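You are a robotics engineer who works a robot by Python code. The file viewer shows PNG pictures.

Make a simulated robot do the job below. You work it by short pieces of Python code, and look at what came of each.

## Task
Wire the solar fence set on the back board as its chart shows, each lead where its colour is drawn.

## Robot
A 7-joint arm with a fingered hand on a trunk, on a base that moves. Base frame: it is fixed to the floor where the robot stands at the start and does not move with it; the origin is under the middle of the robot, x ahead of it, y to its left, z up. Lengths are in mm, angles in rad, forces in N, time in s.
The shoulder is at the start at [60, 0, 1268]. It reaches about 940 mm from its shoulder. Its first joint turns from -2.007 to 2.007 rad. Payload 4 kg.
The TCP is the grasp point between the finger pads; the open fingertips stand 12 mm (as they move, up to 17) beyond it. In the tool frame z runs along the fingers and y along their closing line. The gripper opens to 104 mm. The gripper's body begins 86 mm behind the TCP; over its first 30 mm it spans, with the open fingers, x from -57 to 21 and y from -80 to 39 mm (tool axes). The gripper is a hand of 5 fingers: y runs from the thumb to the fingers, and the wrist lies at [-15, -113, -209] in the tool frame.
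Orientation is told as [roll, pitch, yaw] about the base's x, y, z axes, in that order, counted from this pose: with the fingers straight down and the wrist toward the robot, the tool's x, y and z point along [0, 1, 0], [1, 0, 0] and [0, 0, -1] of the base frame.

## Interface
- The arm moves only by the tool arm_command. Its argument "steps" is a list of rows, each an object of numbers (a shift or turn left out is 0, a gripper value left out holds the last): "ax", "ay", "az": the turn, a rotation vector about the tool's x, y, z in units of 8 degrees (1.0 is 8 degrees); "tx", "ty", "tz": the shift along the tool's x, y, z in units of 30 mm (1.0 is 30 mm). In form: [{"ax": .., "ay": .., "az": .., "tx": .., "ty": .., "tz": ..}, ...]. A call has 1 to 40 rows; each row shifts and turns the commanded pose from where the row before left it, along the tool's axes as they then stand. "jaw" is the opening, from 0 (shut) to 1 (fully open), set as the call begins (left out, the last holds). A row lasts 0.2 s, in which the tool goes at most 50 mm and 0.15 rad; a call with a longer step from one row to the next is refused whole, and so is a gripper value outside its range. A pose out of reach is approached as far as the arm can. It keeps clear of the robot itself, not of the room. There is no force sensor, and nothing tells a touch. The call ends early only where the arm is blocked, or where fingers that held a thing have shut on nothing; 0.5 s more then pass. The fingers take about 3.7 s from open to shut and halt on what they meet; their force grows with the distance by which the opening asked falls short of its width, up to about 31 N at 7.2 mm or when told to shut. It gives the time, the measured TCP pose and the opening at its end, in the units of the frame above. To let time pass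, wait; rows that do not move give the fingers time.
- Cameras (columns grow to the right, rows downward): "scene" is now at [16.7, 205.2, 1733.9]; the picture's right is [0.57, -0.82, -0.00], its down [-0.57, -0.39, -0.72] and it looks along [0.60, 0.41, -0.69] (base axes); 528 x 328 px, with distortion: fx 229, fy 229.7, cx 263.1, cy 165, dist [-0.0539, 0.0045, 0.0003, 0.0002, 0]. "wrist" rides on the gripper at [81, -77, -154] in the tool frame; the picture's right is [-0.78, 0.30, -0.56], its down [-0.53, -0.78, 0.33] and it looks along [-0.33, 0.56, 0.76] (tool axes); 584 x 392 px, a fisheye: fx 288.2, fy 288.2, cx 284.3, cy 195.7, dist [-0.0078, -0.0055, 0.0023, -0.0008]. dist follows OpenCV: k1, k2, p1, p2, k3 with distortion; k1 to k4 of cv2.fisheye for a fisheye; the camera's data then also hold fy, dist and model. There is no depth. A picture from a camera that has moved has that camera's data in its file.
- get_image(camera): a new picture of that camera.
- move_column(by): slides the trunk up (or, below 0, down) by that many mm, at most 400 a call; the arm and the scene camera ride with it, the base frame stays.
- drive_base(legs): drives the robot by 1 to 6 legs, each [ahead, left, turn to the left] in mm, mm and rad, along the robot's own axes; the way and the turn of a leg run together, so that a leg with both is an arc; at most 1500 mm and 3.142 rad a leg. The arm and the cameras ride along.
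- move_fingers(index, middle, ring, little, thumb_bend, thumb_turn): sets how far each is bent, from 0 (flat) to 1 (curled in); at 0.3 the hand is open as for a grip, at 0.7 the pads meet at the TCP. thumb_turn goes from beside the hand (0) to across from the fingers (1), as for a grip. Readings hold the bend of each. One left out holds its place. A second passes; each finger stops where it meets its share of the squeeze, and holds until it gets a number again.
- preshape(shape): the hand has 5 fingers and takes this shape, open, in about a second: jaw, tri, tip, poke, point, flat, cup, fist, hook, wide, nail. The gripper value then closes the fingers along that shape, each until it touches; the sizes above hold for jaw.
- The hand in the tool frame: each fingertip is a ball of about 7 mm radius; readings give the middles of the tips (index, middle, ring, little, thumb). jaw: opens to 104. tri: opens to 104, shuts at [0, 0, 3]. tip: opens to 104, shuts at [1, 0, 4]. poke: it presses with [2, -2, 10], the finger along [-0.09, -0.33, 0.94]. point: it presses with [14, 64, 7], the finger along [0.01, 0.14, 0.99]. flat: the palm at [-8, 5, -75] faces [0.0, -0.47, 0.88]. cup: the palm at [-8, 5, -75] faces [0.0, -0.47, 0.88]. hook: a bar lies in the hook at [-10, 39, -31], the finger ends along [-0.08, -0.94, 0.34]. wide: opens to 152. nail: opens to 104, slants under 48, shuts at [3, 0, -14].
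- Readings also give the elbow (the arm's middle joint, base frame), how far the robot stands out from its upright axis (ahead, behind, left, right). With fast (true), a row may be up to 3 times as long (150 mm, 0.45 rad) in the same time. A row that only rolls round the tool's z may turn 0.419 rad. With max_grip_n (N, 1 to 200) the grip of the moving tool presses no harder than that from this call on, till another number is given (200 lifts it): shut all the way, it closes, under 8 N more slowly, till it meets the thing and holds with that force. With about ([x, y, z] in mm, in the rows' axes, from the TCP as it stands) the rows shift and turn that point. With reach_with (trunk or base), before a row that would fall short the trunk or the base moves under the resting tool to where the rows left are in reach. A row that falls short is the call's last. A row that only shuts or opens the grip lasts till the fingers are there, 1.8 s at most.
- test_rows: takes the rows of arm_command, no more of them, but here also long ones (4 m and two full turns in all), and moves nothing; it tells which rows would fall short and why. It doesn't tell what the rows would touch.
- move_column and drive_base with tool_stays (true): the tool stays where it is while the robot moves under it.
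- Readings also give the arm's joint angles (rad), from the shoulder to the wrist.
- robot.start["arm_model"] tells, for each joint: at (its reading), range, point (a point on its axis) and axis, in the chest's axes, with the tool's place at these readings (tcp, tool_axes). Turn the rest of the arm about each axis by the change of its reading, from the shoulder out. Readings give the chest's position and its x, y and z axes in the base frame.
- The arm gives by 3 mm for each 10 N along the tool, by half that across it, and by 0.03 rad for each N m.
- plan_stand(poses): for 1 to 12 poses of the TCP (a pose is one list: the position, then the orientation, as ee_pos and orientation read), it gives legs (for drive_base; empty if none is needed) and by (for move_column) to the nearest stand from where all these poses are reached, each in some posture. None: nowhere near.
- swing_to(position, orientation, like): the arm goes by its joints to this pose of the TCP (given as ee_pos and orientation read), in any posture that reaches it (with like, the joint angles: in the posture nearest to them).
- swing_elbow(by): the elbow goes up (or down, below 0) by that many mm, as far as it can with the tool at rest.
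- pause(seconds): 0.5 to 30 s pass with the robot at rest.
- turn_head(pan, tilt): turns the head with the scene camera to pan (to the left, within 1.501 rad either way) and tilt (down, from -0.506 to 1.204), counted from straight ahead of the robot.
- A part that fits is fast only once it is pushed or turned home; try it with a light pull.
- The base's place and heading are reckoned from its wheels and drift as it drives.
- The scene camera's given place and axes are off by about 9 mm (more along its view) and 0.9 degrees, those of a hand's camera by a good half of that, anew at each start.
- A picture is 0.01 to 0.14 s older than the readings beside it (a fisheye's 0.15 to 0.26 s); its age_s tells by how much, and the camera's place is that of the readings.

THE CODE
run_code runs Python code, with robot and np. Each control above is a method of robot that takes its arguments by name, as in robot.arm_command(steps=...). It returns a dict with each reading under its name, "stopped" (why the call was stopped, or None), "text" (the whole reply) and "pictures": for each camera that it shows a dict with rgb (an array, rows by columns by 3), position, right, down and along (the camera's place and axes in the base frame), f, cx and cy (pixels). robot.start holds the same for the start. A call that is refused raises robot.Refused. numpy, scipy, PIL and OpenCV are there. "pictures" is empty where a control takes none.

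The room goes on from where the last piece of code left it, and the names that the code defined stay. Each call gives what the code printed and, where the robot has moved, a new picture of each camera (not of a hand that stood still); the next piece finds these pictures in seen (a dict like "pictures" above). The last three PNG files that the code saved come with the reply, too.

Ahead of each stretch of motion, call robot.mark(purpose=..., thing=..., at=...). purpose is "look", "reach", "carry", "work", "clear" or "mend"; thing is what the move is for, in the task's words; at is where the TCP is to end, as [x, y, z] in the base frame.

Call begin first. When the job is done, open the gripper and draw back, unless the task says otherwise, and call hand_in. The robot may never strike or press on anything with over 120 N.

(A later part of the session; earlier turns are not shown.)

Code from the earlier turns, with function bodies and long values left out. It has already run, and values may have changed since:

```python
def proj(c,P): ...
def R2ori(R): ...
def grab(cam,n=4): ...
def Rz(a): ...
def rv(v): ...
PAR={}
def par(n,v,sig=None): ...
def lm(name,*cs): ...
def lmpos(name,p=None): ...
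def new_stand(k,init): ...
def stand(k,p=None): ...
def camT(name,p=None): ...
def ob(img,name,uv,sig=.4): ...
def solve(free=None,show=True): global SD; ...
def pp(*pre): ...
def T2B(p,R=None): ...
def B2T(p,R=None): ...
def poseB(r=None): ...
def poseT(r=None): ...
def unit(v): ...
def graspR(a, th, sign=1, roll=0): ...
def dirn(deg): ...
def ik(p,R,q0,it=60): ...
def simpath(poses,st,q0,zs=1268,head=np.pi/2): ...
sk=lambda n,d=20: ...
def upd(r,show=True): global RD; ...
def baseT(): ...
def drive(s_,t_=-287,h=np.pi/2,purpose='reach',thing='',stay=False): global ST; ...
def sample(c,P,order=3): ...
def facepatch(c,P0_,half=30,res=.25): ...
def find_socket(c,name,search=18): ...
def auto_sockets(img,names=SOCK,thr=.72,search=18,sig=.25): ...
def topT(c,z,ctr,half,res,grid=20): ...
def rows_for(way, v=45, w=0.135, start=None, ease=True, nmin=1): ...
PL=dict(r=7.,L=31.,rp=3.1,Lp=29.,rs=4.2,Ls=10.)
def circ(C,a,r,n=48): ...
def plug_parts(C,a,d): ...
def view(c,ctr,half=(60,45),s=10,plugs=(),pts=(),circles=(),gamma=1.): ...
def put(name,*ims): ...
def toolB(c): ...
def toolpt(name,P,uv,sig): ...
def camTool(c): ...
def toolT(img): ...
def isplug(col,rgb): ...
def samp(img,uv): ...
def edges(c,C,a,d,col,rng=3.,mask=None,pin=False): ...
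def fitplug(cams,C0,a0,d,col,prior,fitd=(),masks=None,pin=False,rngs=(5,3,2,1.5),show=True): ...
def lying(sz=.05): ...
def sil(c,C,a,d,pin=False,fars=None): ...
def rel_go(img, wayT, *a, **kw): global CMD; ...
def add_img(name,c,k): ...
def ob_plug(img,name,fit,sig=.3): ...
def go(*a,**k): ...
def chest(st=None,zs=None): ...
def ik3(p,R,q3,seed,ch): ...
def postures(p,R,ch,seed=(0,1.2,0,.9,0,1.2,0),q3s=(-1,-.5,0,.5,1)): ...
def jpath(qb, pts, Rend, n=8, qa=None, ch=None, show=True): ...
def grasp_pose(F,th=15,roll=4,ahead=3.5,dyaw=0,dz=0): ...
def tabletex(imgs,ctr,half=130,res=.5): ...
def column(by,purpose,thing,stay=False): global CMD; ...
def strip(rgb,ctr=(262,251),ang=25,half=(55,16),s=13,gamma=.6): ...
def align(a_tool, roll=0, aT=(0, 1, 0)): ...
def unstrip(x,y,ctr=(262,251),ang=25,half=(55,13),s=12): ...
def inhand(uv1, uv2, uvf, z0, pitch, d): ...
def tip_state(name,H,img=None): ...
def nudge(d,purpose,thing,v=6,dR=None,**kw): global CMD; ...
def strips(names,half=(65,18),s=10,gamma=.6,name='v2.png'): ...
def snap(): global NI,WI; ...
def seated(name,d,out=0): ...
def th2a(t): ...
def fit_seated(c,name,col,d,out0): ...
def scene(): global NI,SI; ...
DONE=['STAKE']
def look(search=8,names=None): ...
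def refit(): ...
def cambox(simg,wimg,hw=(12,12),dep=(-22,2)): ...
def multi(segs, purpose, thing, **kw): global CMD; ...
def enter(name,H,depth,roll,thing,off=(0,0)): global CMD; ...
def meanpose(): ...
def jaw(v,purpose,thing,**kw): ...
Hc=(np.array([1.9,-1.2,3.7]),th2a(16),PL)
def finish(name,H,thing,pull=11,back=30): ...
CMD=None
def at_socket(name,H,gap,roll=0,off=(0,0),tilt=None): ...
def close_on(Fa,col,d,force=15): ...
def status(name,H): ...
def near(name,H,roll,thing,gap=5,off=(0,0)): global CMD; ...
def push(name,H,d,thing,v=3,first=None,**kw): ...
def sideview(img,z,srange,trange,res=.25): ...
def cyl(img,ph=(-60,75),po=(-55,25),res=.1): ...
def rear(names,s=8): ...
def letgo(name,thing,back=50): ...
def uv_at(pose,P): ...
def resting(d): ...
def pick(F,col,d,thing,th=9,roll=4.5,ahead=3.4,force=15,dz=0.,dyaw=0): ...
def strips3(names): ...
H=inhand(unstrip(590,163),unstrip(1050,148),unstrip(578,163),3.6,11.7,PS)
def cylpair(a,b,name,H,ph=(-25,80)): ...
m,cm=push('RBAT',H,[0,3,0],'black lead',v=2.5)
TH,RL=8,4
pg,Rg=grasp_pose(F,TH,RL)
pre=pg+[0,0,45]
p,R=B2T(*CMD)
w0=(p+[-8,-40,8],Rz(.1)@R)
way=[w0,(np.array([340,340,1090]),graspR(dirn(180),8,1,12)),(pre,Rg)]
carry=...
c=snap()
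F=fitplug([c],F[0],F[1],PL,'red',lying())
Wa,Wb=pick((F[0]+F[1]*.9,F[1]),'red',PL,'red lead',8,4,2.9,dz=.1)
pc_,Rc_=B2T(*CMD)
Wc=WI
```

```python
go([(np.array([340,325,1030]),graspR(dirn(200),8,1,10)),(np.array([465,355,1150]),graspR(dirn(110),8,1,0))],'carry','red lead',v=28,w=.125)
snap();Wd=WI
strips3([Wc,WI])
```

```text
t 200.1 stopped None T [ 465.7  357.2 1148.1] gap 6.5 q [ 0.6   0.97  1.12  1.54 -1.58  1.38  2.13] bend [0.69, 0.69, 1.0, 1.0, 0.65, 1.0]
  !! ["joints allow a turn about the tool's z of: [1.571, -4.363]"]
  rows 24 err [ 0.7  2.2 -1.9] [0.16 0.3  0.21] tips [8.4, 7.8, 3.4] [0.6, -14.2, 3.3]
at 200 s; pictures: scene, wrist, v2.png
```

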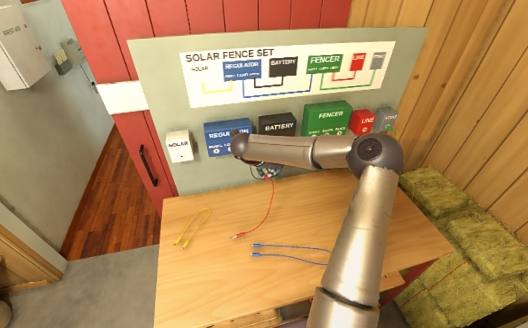

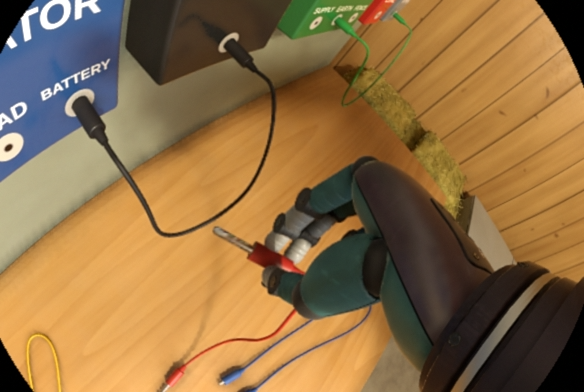

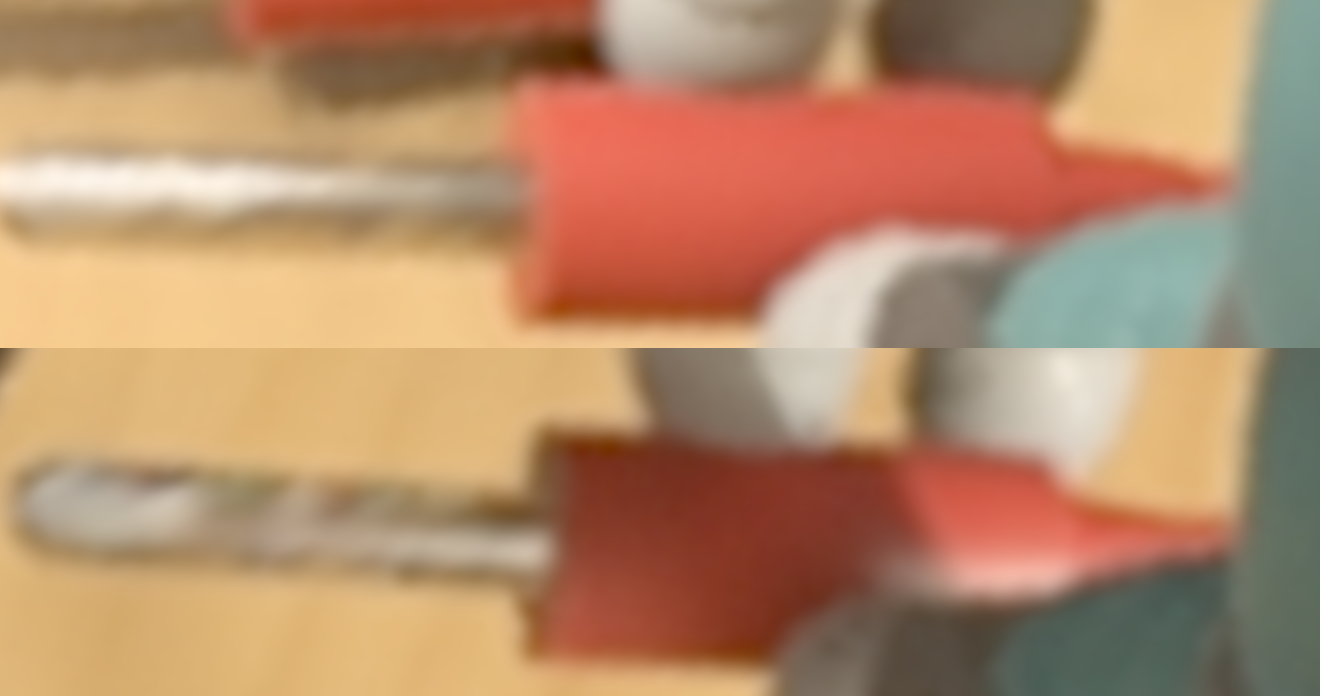

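```python
drive(815,-284,purpose='carry',thing='red lead');CMD=None
cS=scene();c=look(search=12);print(baseT());We=WI
strips3([Wd,WI])
```

```text
t 203.1 stopped None T [ 864.9  353.7 1148.8] gap 6.6 q [ 0.6   0.97  1.12  1.54 -1.58  1.38  2.13] bend [0.7, 0.69, 1.0, 1.0, 0.65, 1.0]
base [ 817.526 -280.347    1.561]
S90 ['SOLAR 0.94 (3.4,2.1)', 'PANEL 0.93 (2.8,2.0)', 'LOAD 0.93 (2.5,1.8)', 'SUPPLY 0.93 (1.7,0.0)']
W91 ['FENCE 0.95 (-0.9,-0.9)', 'LINE 0.94 (-1.4,-0.8)']
[ 819.326 -280.052    1.564]
at 203 s; pictures: scene, wrist, v2.png
```

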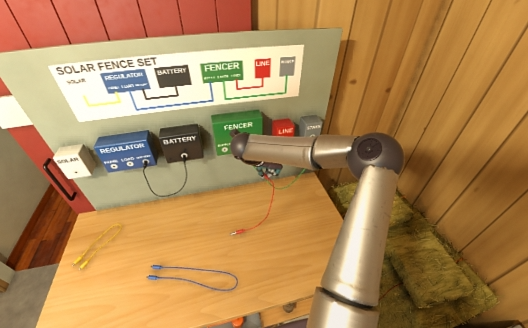

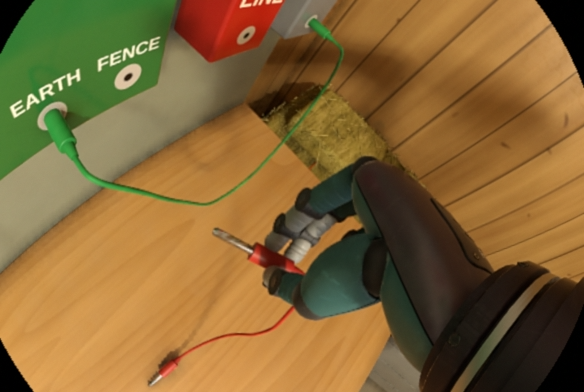

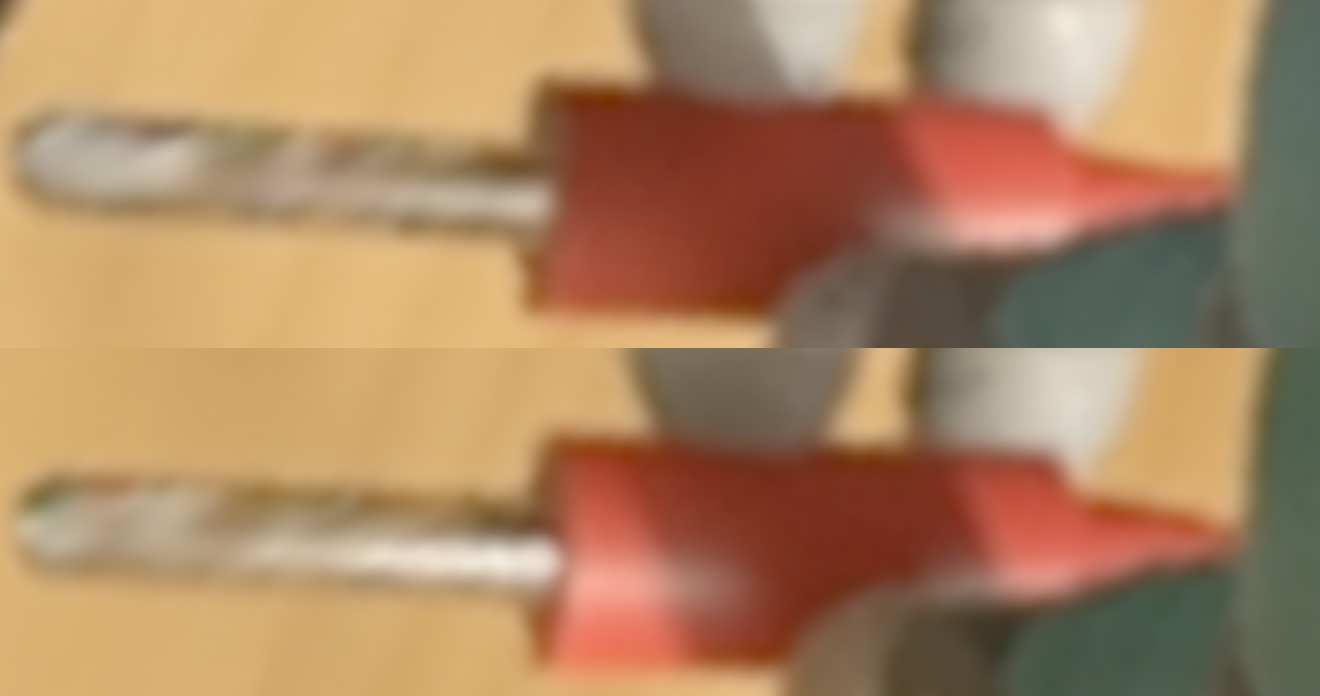

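```python
H=inhand(unstrip(100,179),unstrip(1000,216),unstrip(550,201),6.5,8,PL)
ROLL=2
rel_go(WI,[at_socket('FENCE',H,58,ROLL)],'carry','red lead',v=22,w=.1)
c=look();tip_state('FENCE',H);WS=WI
strips3([We,WI])
```

```text
in hand [ 3.72 -2.8   7.02] [ 0.99  -0.002  0.139] tip [48.29 -2.9  13.29]
t 204.7 stopped None T [ 865.5  420.8 1167.3] gap 6.2 q [ 0.35  1.1   1.04  1.03 -1.49  1.61  2.16] bend [0.7, 0.69, 1.0, 1.0, 0.65, 1.0]
  !! ["joints allow a turn about the tool's z of: [0.698, -3.491]"]
  rows 5 err [ 0.2 -0.7  1.2] [0.08 0.01 0.02] tips [7.4, 6.3, 3.8] [-1.5, -13.9, 2.9]
W92 ['SUPPLY 0.97 (1.5,4.1)', 'FENCE 0.95 (0.1,1.9)', 'LINE 0.88 (2.2,-0.3)']
tip-socket [ -0.14 -58.64   0.45] axis [-0.005  1.     0.004]
at 205 s; pictures: scene, wrist, v2.png
```

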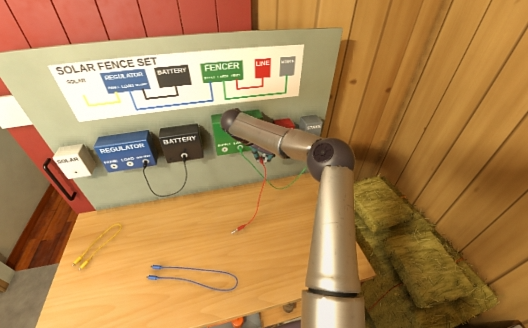

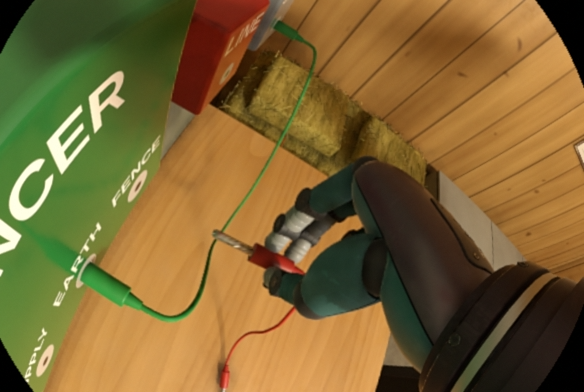

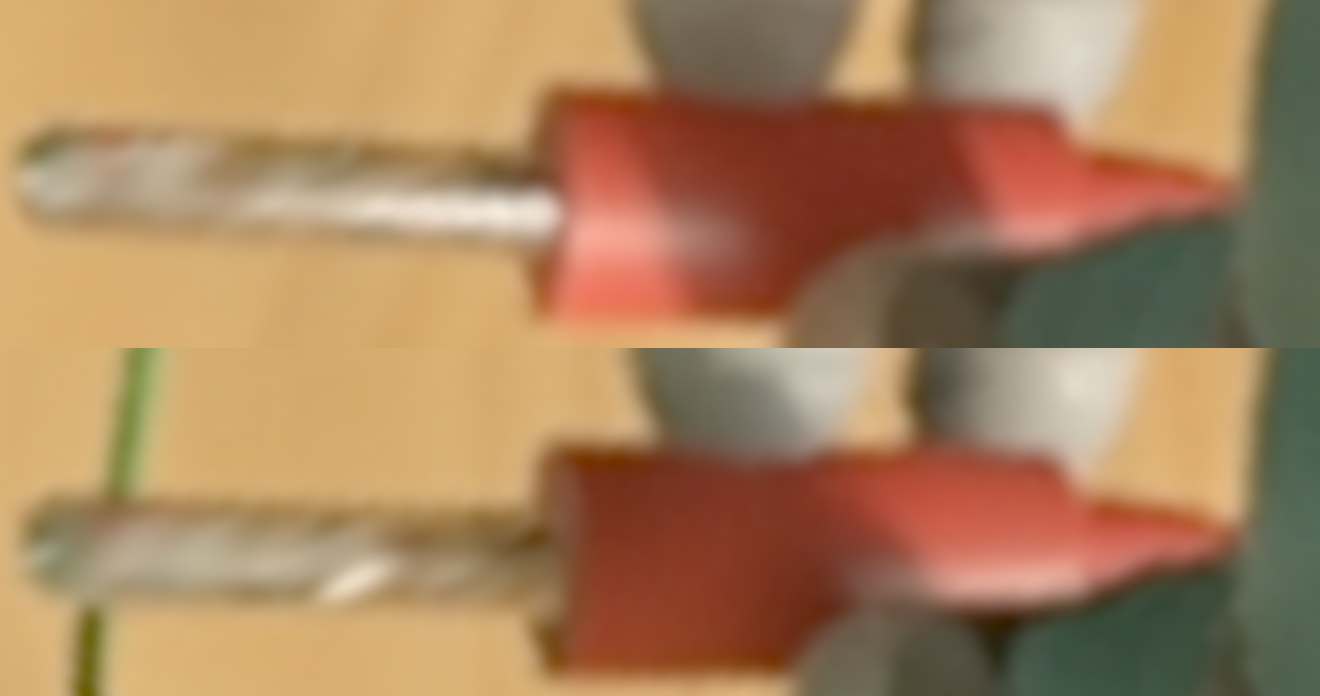

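```python
H=inhand(unstrip(100,200),unstrip(1000,219),unstrip(556,211),6.5,9,PL);tip_state('FENCE',H)
def enter(name,H,depth,roll,thing,off=(0,0)):
    global CMD
    CMD=T2B(*toolT(WI))
    multi([([at_socket(name,H,18,roll,off)],16,.05),([at_socket(name,H,4,roll,off)],8,.05),([at_socket(name,H,-depth,roll,off)],3.5,.05)],'work',thing);return status(name,H)
m,cm=enter('FENCE',H,6.5,ROLL,'red lead',(-.6,0))
rear([WS,WI])
```

```text
in hand [ 3.33 -3.2   7.03] [ 0.988 -0.016  0.156] tip [47.77 -3.9  14.07]
tip-socket [ -1.17 -59.04  -0.36] axis [-0.019  1.    -0.013]
t 207.0 q [ 0.14  1.25  0.96  0.56 -1.51  1.62  1.95]
  tip: cmd [-0.6  6.5  0. ] cam [-0.   6.3 -1. ] read [ 0.2  7.  -0.6] gap 6.3 [[7.4, 6.3, 3.8], [-10.1, 8.9, 4.1], [-1.5, -13.9, 2.9]]
at 207 s; pictures: scene, wrist, v2.png
```

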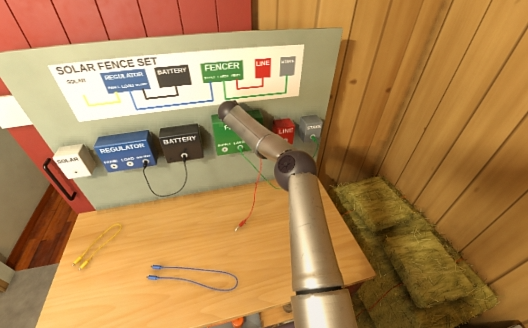

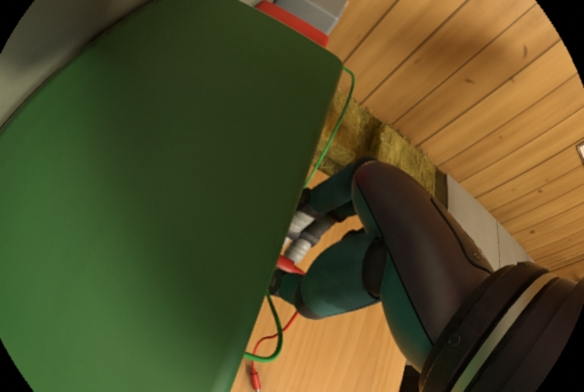

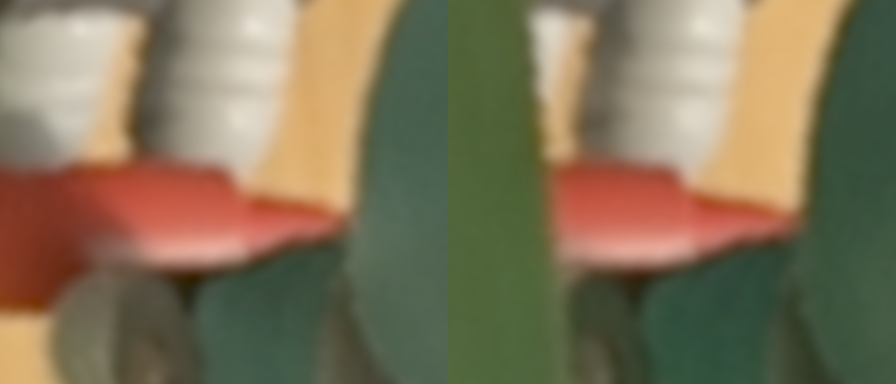

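```python
m,cm=push('FENCE',H,[-.3,11.5,.6],'red lead')
if cm[1]-m[1]>2.2: raise RuntimeError('resists')
def regrip(name,depth,roll,thing):
    global CMD
    CMD=T2B(*meanpose())
    jaw(.2,'work',thing)
    multi([([at_socket(name,Hc,-depth-.7,roll,(0,-.8))],6,.05)],'work',thing);status(name,Hc)
    strips([WI],half=(65,20))
regrip('FENCE',m[1],ROLL,'red lead')
```

```text
t 208.2 q [ 0.08  1.3   0.94  0.43 -1.52  1.62  1.88]
  tip: cmd [-0.9 18.   0.6] cam [ 0.6 17.   0.5] read [-0.8 17.5  0.2] gap 6.3 [[8.0, 7.4, 3.8], [-10.1, 8.9, 4.1], [-1.5, -13.9, 2.9]]
 jaw 19.3 [[8.9, 17.1, 4.0], [-9.1, 17.4, 3.9], [0.2, -19.5, 2.4]] None
t 211.4 q [ 0.2   1.23  0.98  0.71 -1.57  1.51  2.1 ]
  tip: cmd [ 0.  18.  -0.8] cam [ 0.2 18.6 -1.2] read [-0.4 18.5 -2.8] gap 19.3 [[8.9, 17.1, 4.0], [-9.1, 17.4, 3.9], [0.2, -19.5, 2.4]]
at 211 s; pictures: scene, wrist, v2.png
```

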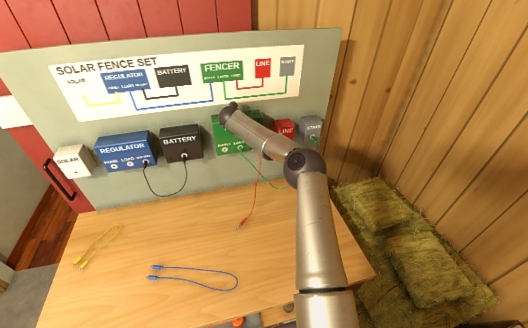

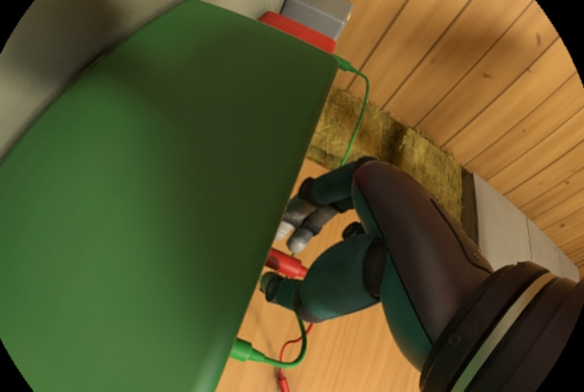

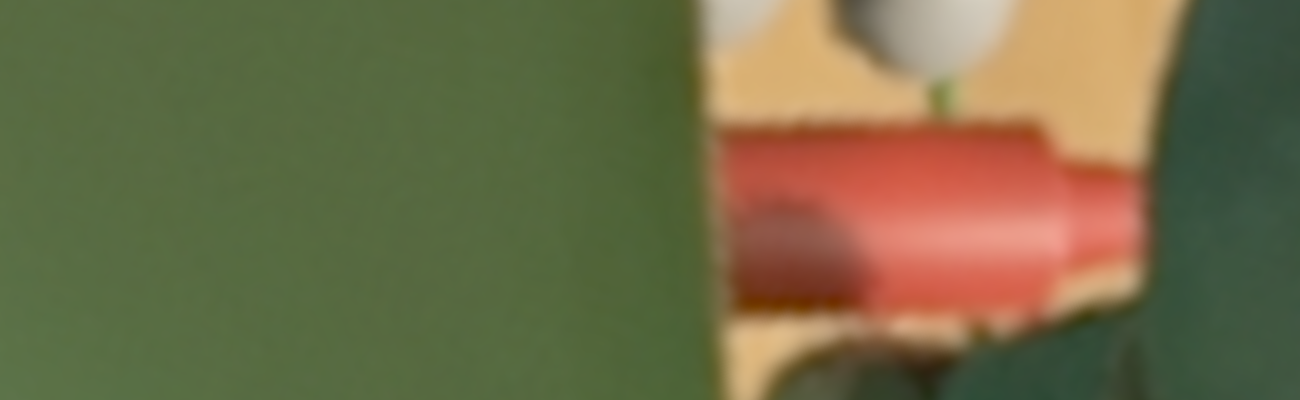

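```python
p,R=B2T(*CMD);multi([([(p+[-.7,-1.4,0],R)],4,.05)],'work','red lead')
jaw(0,'work','red lead',max_grip_n=20);status('FENCE',Hc);strips([WI],half=(65,20),s=7)
m,cm=push('FENCE',Hc,[-.4,12,.6],'red lead')
if cm[1]-m[1]<4.5 and abs(cm[2]-m[2])<2.5: m,cm=push('FENCE',Hc,[-.2,10.5,0],'red lead')
```

```text
t 211.9 q [ 0.21  1.23  0.98  0.72 -1.57  1.51  2.11]
 jaw 7.1 [[8.2, 11.5, 3.9], [-7.6, 10.9, 3.4], [-0.3, -10.8, 3.1]] None
  tip: cmd [-0.7 16.6 -0.8] cam [-1.4 16.8 -0.8] read [-0.1 18.  -0.6] gap 7.1 [[8.2, 11.5, 3.9], [-7.6, 10.9, 3.4], [-0.3, -10.8, 3.1]]
t 215.0 q [ 0.16  1.26  0.97  0.62 -1.57  1.51  2.06]
  tip: cmd [-1.1 28.6 -0.2] cam [ 0.2 25.6 -0.4] read [-0.5 27.1 -1.9] gap 7.2 [[7.1, 11.3, 3.8], [-7.6, 10.9, 3.4], [-2.1, -12.0, 3.6]]
t 216.3 q [ 0.12  1.29  0.96  0.52 -1.57  1.52  2.  ]
  tip: cmd [-1.3 39.1 -0.2] cam [-1.5 33.3 -0.2] read [-0.7 34.7 -0.1] gap 6.8 [[7.1, 11.3, 3.8], [-7.6, 10.9, 3.4], [-3.7, -12.0, 2.1]]
at 216 s; pictures: scene, wrist, v2.png
```

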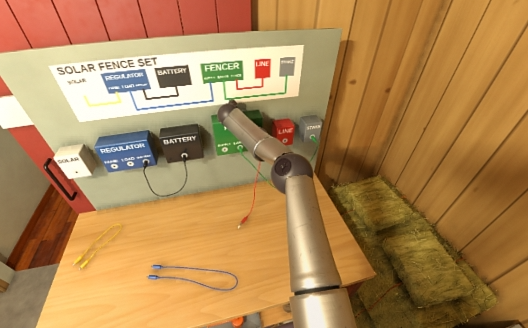

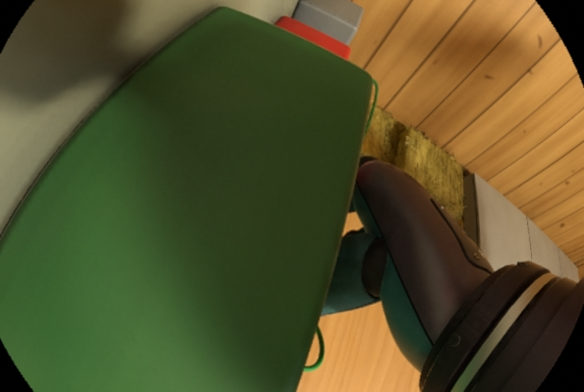

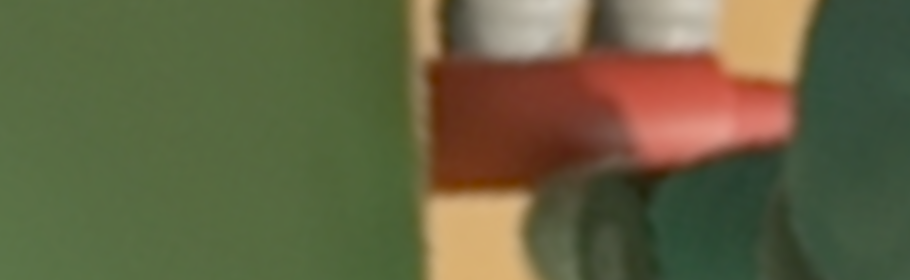

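```python
m2,cm2=push('FENCE',Hc,[.8,-(cm[1]-m[1])-5.5,0],'red lead',v=4)
letgo('FENCE','red lead',36)
DONE.append('FENCE');cS=scene()
put('t1.png',topT(cS,PAR['Ztab']+7,(780,370),(110,110),.4,50))
```

```text
t 217.3 q [ 0.16  1.25  0.96  0.62 -1.56  1.5   2.06]
  tip: cmd [-0.5 28.5 -0.2] cam [-0.8 30.7 -0.4] read [-1.1 30.9 -0.6] gap 6.2 [[8.1, 11.6, 4.6], [-6.9, 10.9, 4.0], [-0.4, -12.6, 3.5]]
 jaw 23.7 [[7.7, 19.0, 4.2], [-7.8, 19.2, 3.8], [-0.2, -20.2, 2.5]] None
t 219.9 q [ 0.28  1.15  1.01  0.89 -1.56  1.52  2.18]
S101 ['SOLAR 0.93 (-0.6,-1.3)', 'PANEL 0.92 (-0.3,-0.8)', 'LOAD 0.93 (-0.0,-0.4)', 'SUPPLY 0.93 (0.4,-0.4)']
at 220 s; pictures: scene, wrist, v.png, t1.png
```

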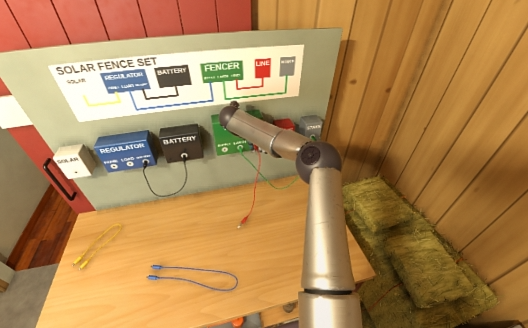

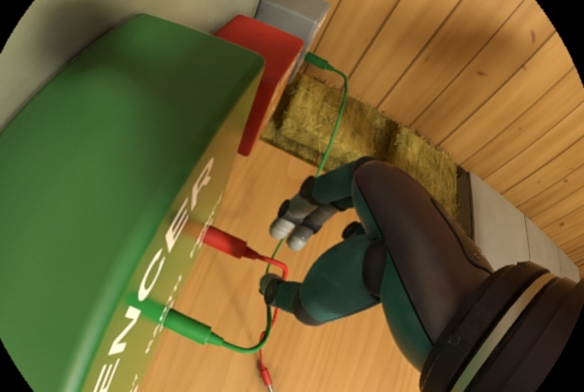

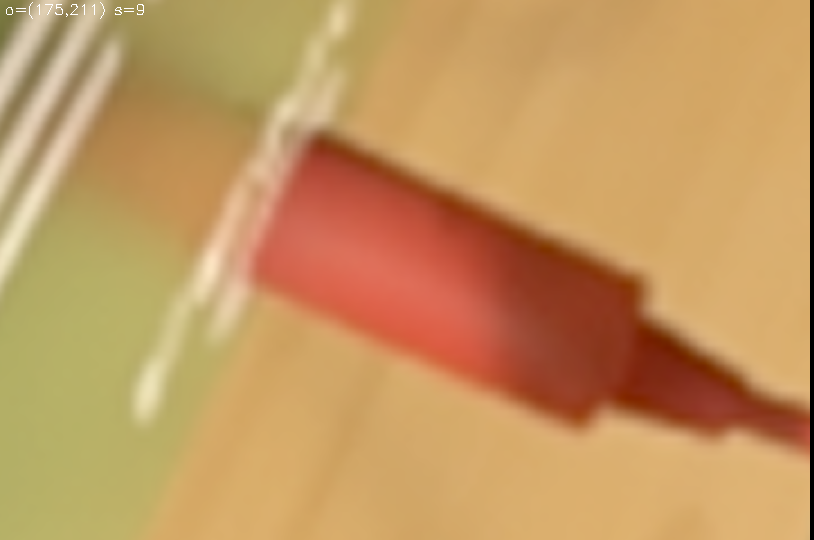

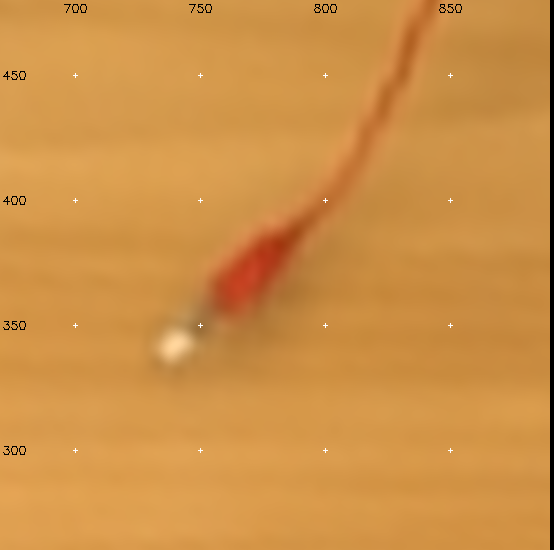

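```python
F=(np.array([769,370,PAR['Ztab']+7]),dirn(222),PL)
mid=(np.array([760,372,1030]),graspR(dirn(135),9,1,0));print(uv_at(mid,F[0]))
pg,Rg=grasp_pose(F,4,3);pre=pg+[0,0,45]
p,R=B2T(*CMD);w0=(np.array([832,400,1172]),graspR(dirn(105),12,1,0))
go([w0,mid,(pre,Rg),(pg,Rg)],'','',test=True)
go([w0,mid],'reach','red lead')
c=look();WM=WI
F=fitplug([c],F[0],F[1],PL,'red',lying())
F3=fitplug([c,cS],F[0],F[1],PL,'red',resting(PL))
put('v.png',view(c,proj(c,F[0]+10*F[1]),(45,40),7,[F],gamma=.7))
```

```text
[231.039 287.415]
20 every row is in reach
fingertips at the last pose, as now bent (base frame): [[1226.0, 311.0, 868.0], [1239.0, 320.0, 867.0], [1273.0, 308.0, 923.0], [1283.0, 314.0, 929.0], [1254.0, 284.0, 866.0]]
t 222.6 stopped None T [ 759.4  374.  1030.5] gap 23.7 q [ 0.42  1.17  0.98  1.58 -1.86  1.1   2.13] bend [0.61, 0.61, 0.95, 0.96, 0.61, 1.0]
  !! ["joints allow a turn about the tool's z of: [1.745, -6.283]"]
  rows 8 err [-0.6  2.   0.5] [ 0.2   0.2  -0.22] tips [7.7, 19.0, 4.2] [-0.2, -20.2, 2.5]
W102 ['LINE 0.96 (-1.5,0.8)']
fit [770.04 369.43 866.95] [-0.79  -0.613  0.   ] yaw -142.2 {} n [39] rms px 0.21 prior [-0.  0.]
fit [769.47 369.27 868.23] [-0.774 -0.626 -0.099] yaw -141.0 {} n [39, 39] rms px 0.24 prior [-0.2]
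at 223 s; pictures: scene, wrist, v.png
```

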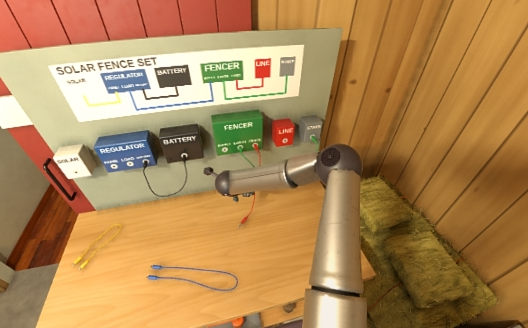

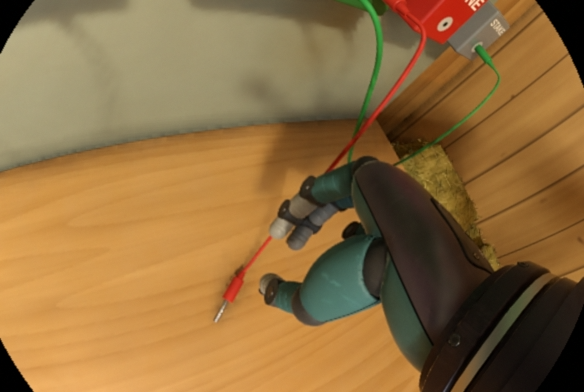

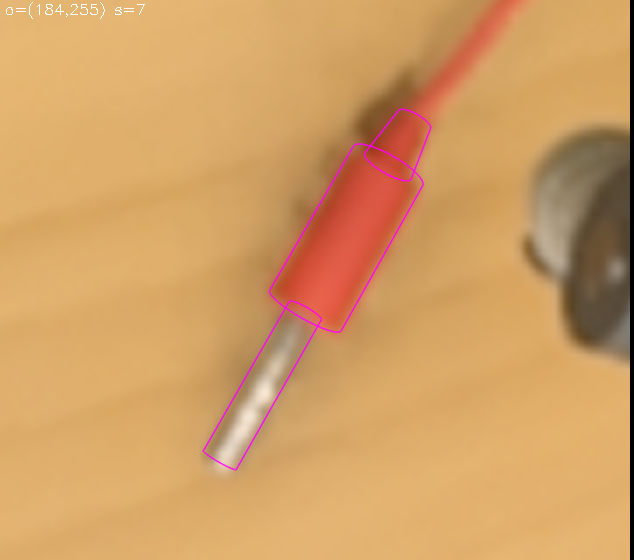

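```python
pg,Rg=grasp_pose(F3,4,3);pre=pg+[0,0,45]
rel_go(WI,[(pre,Rg)],'reach','red lead')
c=snap()
F1=fitplug([c],F[0],F[1],PL,'red',lying())
F2=fitplug([c,camT(WM)],F3[0],F3[1],PL,'red',resting(PL))
put('v.png',view(c,(250,260),(60,40),8,[F2],gamma=.7),view(camT(WM),(230,297),(25,35),8,[F2],gamma=.7))
```

```text
t 226.1 stopped None T [773.2 372.6 915.7] gap 23.7 q [ 0.29  1.21  0.29  1.37 -2.07 -0.35  1.26] bend [0.61, 0.61, 0.95, 0.96, 0.61, 1.0]
  !! ["joints allow a turn about the tool's z of: [3.142, -1.571]"]
  rows 12 err [ 1.   1.1 -0.4] [-0.01 -0.29  0.14] tips [7.7, 19.0, 4.2] [-0.2, -20.2, 2.5]
fit [769.74 369.76 866.94] [-0.737 -0.676 -0.001] yaw -137.4 {} n [38] rms px 0.29 prior [-0.1 -0.2]
fit [769.56 369.21 867.62] [-0.766 -0.63  -0.129] yaw -140.6 {} n [37, 39] rms px 0.21 prior [-1.7]
at 226 s; pictures: scene, wrist, v.png
```

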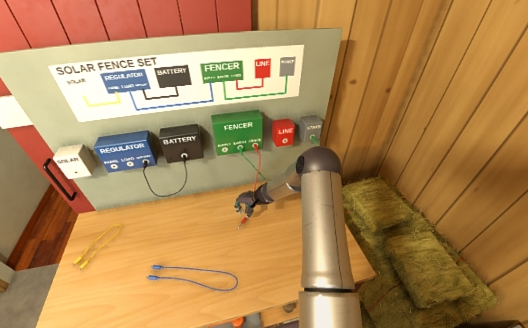

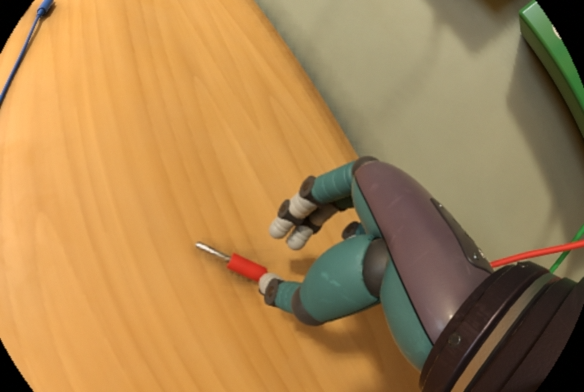

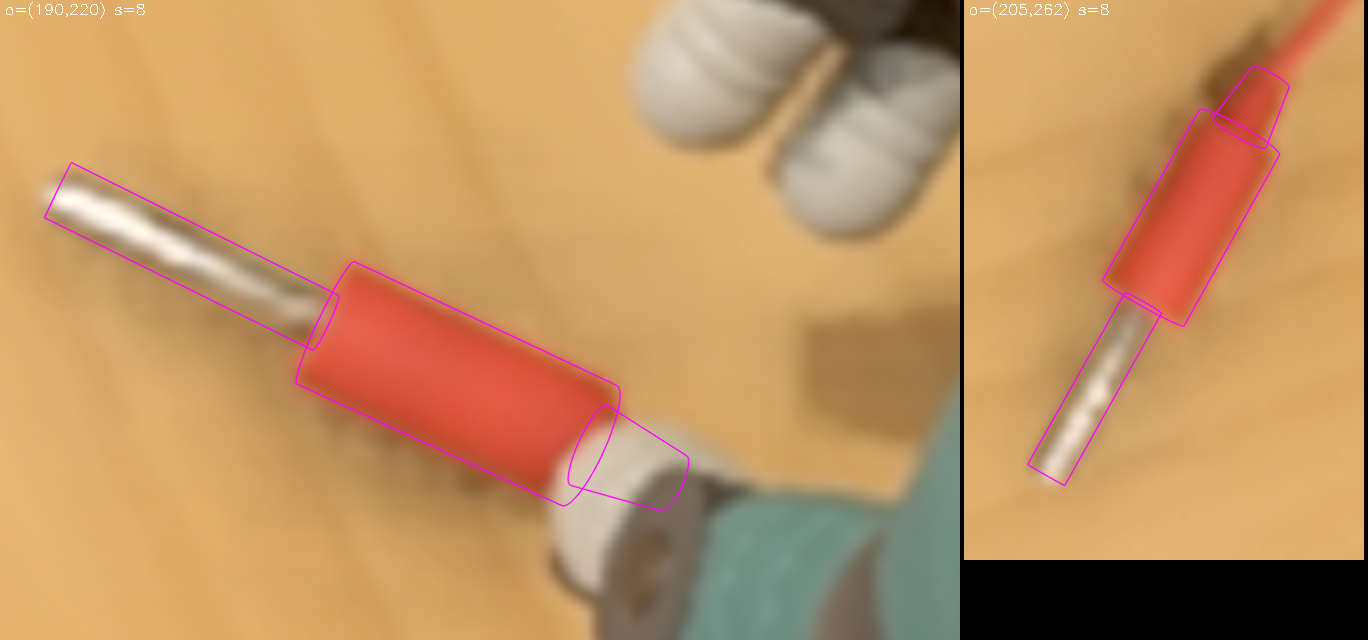

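```python
F2=(np.array([F2[0][0],F2[0][1],PAR['Ztab']+8.8]),F2[1],PL)
Wa,Wb=pick(F2,'red',PL,'red lead',5,3.3,2.8,dz=.9)
pc_,Rc_=B2T(*CMD)
go([(pc_+[0,0,14],Rc_),(pc_+[3,-3,55],Rz(-.15)@Rc_)],'carry','red lead',v=14)
snap();Wc=WI
strips3([Wa,Wb,WI])
```

```text
t 227.3 stopped None T [770.3 372.  872.9] gap 24.0 q [ 0.3   1.33  0.31  1.3  -2.04 -0.34  1.18] bend [0.61, 0.61, 0.95, 0.96, 0.6, 1.0]
  !! ["joints allow a turn about the tool's z of: [2.967, -1.396]"]
  rows 4 err [-1.5  1.1  0.8] [-0.05  0.01 -0.38] tips [7.7, 19.0, 4.2] [-0.2, -20.2, 2.5]
fit [769.39 367.71 868.74] [-0.775 -0.618 -0.13 ] yaw -141.4 {} n [39] rms px 0.52 prior [-0.1 -0.3]
 open: [769.9 371.4 873.5] [ 2.326 -2.82   4.797] [0.977 0.002 0.215]
 gap 4.5 [[7.9, 9.1, 3.7], [-8.1, 7.3, 2.7]] [0.7, -14.5, 4.1]
 shut: [769.8 371.2 873.1] [771.4 372.3 872.4]
t 230.4 stopped None T [772.3 367.7 926.2] gap 4.4 q [ 0.35  1.18  0.39  1.45 -1.96 -0.21  1.21] bend [0.69, 0.7, 1.0, 1.0, 0.66, 1.0]
  !! ["joints allow a turn about the tool's z of: [3.142, -1.745]"]
  rows 5 err [-2.4 -0.3 -0.9] [-0.05  0.02  0.02] tips [7.9, 9.1, 3.7] [1.6, -14.8, 3.3]
at 230 s; pictures: scene, wrist, v2.png
```

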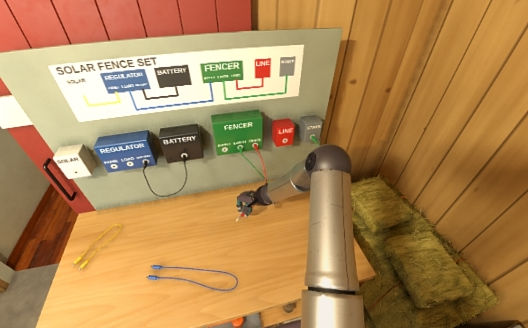

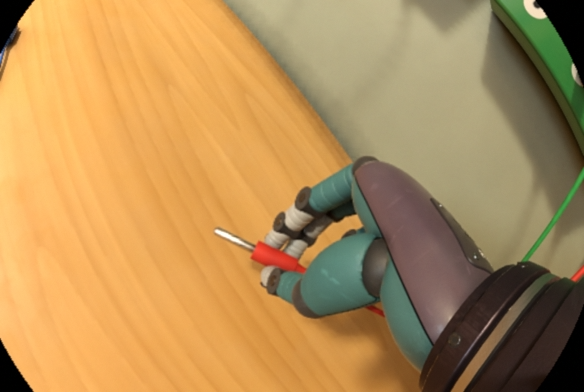

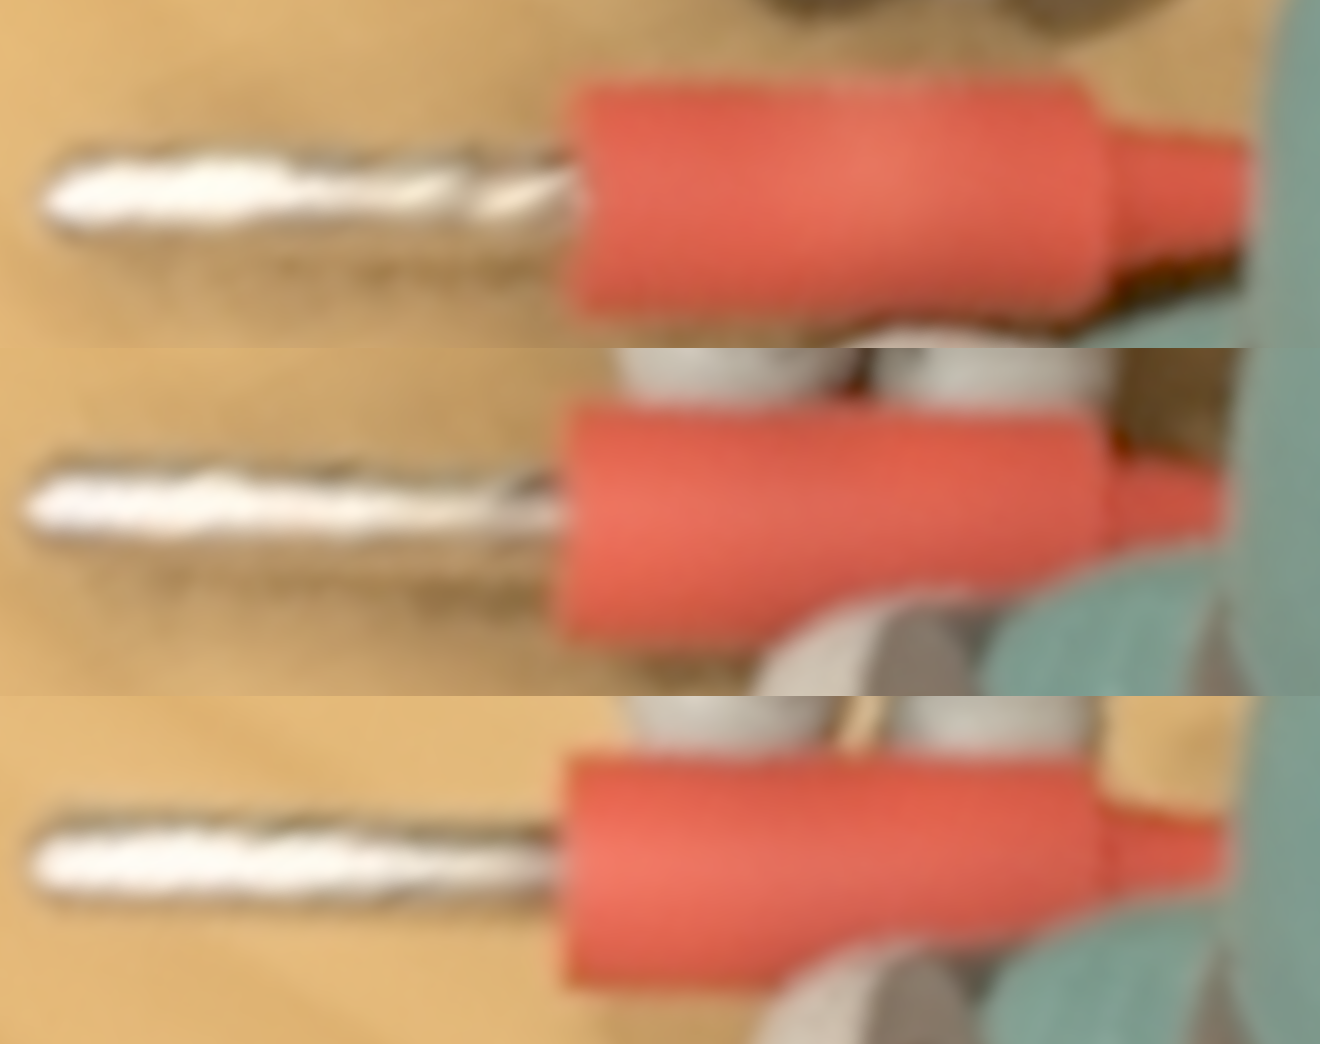

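```python
H=inhand(unstrip(100,162),unstrip(1050,176),unstrip(562,172),4.0,12.3,PL)
ROLL=0
carry=[(np.array([805,345,1050]),graspR(dirn(160),10,1,8)),(np.array([920,365,1150]),graspR(dirn(108),12,1,2)),at_socket('LINE',H,48,ROLL)]
go(carry+[at_socket('LINE',H,-40,ROLL)],'','',test=True)
def inreach(wayT,v=45,w=.135):
    t=robot.test_rows(steps=rows_for([T2B(p,R) for p,R in wayT],v,w,CMD))['text']
    if not t.startswith('every row'): raise RuntimeError(t)
inreach(carry+[at_socket('LINE',H,-40,ROLL)],28,.125)
go(carry,'carry','red lead',v=28,w=.125)
c=look();tip_state('LINE',H);WS=WI
strips3([Wc,WI])
```

```text
in hand [ 3.57 -1.5   4.78] [ 0.977 -0.001  0.213] tip [47.53 -1.52 14.36]
20 every row is in reach
fingertips at the last pose, as now bent (base frame): [[1497.0, 425.0, 1160.0], [1493.0, 409.0, 1156.0], [1477.0, 380.0, 1220.0], [1474.0, 367.0, 1223.0], [1472.0, 421.0, 1159.0]]
t 235.5 stopped None T [ 997.2  430.8 1162.2] gap 4.5 q [ 0.2   0.9   0.18  1.07 -0.89  1.09  1.94] bend [0.69, 0.7, 1.0, 1.0, 0.66, 1.0]
  !! ["joints allow a turn about the tool's z of: [0.873, -3.142]"]
  rows 20 err [-1.6 -0.9 -1.5] [ 0.02  0.06 -0.07] tips [7.9, 9.1, 3.7] [1.6, -14.8, 3.3]
W107 ['LINE 0.96 (-0.3,5.7)']
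tip-socket [ -3.32 -49.48  -0.5 ] axis [ 0.003  1.    -0.001]
at 236 s; pictures: scene, wrist, v2.png
```

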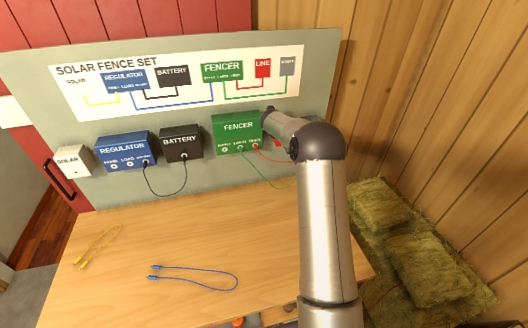

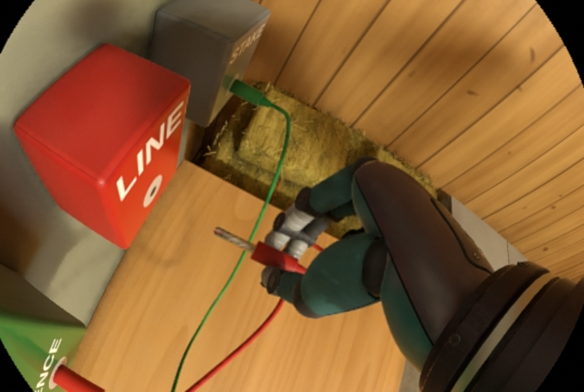

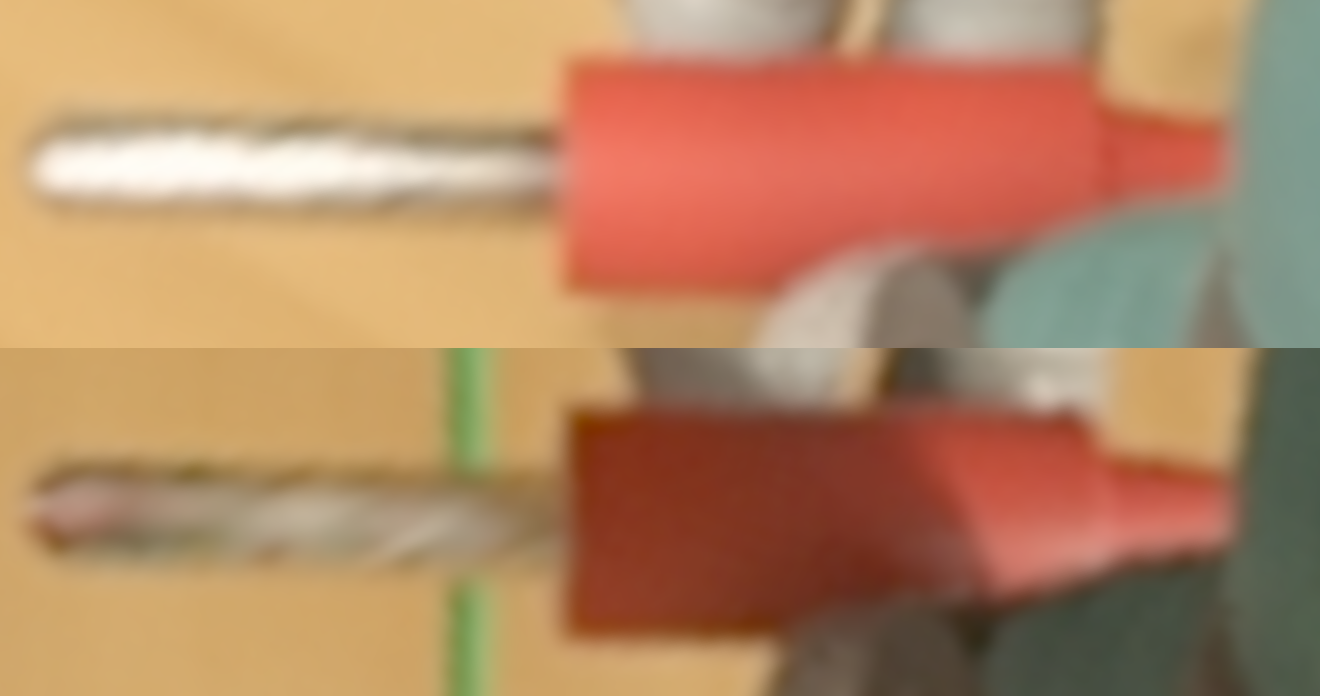

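```python
m,cm=near('LINE',H,ROLL,'red lead',gap=9,off=(-.5,0))
cylpair(WS,WI,'LINE',H)
strips([WI],half=(75,20),s=8)
```

```text
t 236.9 q [ 0.19  1.03  0.22  0.82 -0.9   1.18  1.85]
  tip: cmd [-0.5 -9.   0. ] cam [ 0.3 -9.3 -1.5] read [ 1.6 -8.3 -2.1] gap 4.9 [[7.9, 9.1, 3.7], [-8.1, 7.3, 2.7], [1.6, -14.8, 3.3]]
W107 x 479.8; W107 x 470.2; cam [ 921.8  479.1 1338.1]
W108 x 472.2; W108 x 471.3; cam [ 925.   518.9 1337. ]
at 237 s; pictures: scene, wrist, v.png, v2.png
```

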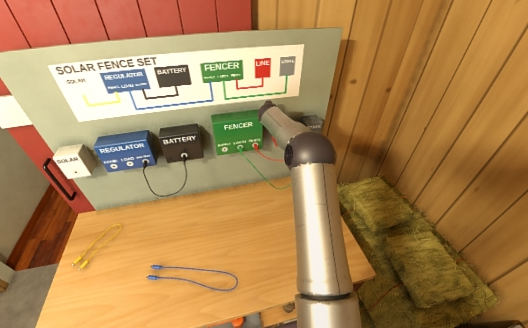

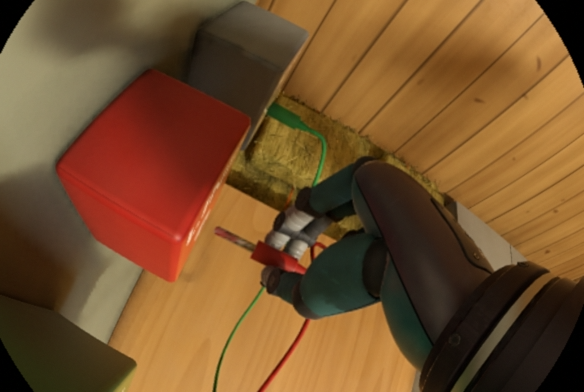

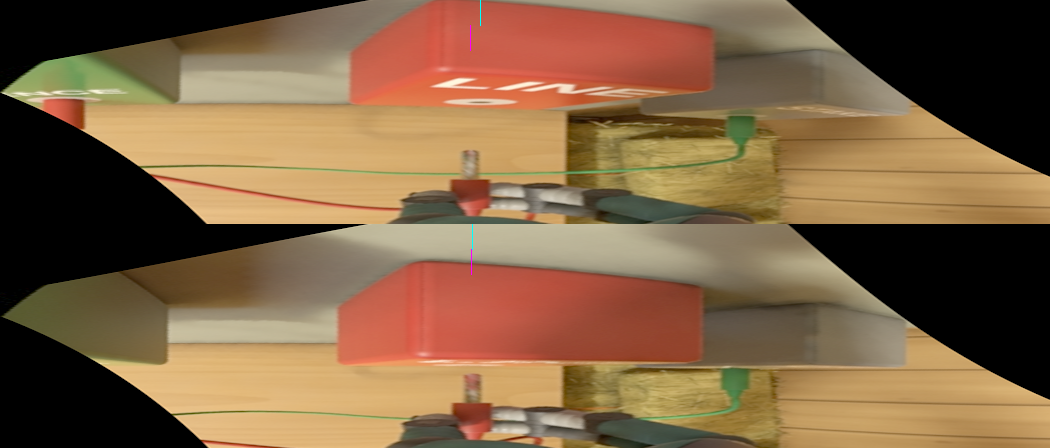

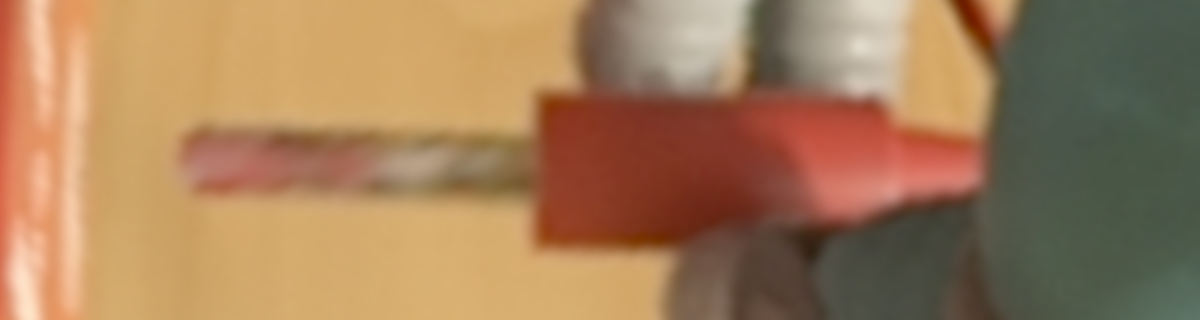

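```python
Wa=WI
m,cm=push('LINE',H,[-1.7,15.5,1.0],'red lead',v=3.5,first=[-1.7,5,1.0]);Wb=WI
if cm[1]-m[1]<1.6: m,cm=push('LINE',H,[0,12,0],'red lead')
rear([Wa,Wb,WI])
```

```text
t 238.5 q [ 0.18  1.09  0.22  0.7  -0.88  1.22  1.81]
  tip: cmd [-2.2  6.5  1. ] cam [-1.4  7.1 -0.5] read [-0.4  7.6 -0.1] gap 5.0 [[7.9, 9.1, 3.7], [-8.1, 7.3, 2.7], [1.6, -14.8, 3.3]]
t 239.7 q [ 0.16  1.14  0.22  0.6  -0.88  1.25  1.77]
  tip: cmd [-2.2 18.5  1. ] cam [ 1.3 16.4 -0.1] read [ 1.9 16.7 -0.2] gap 5.0 [[8.2, 7.9, 3.7], [-8.1, 7.3, 2.7], [0.6, -15.2, 3.0]]
at 240 s; pictures: scene, wrist, v2.png
```

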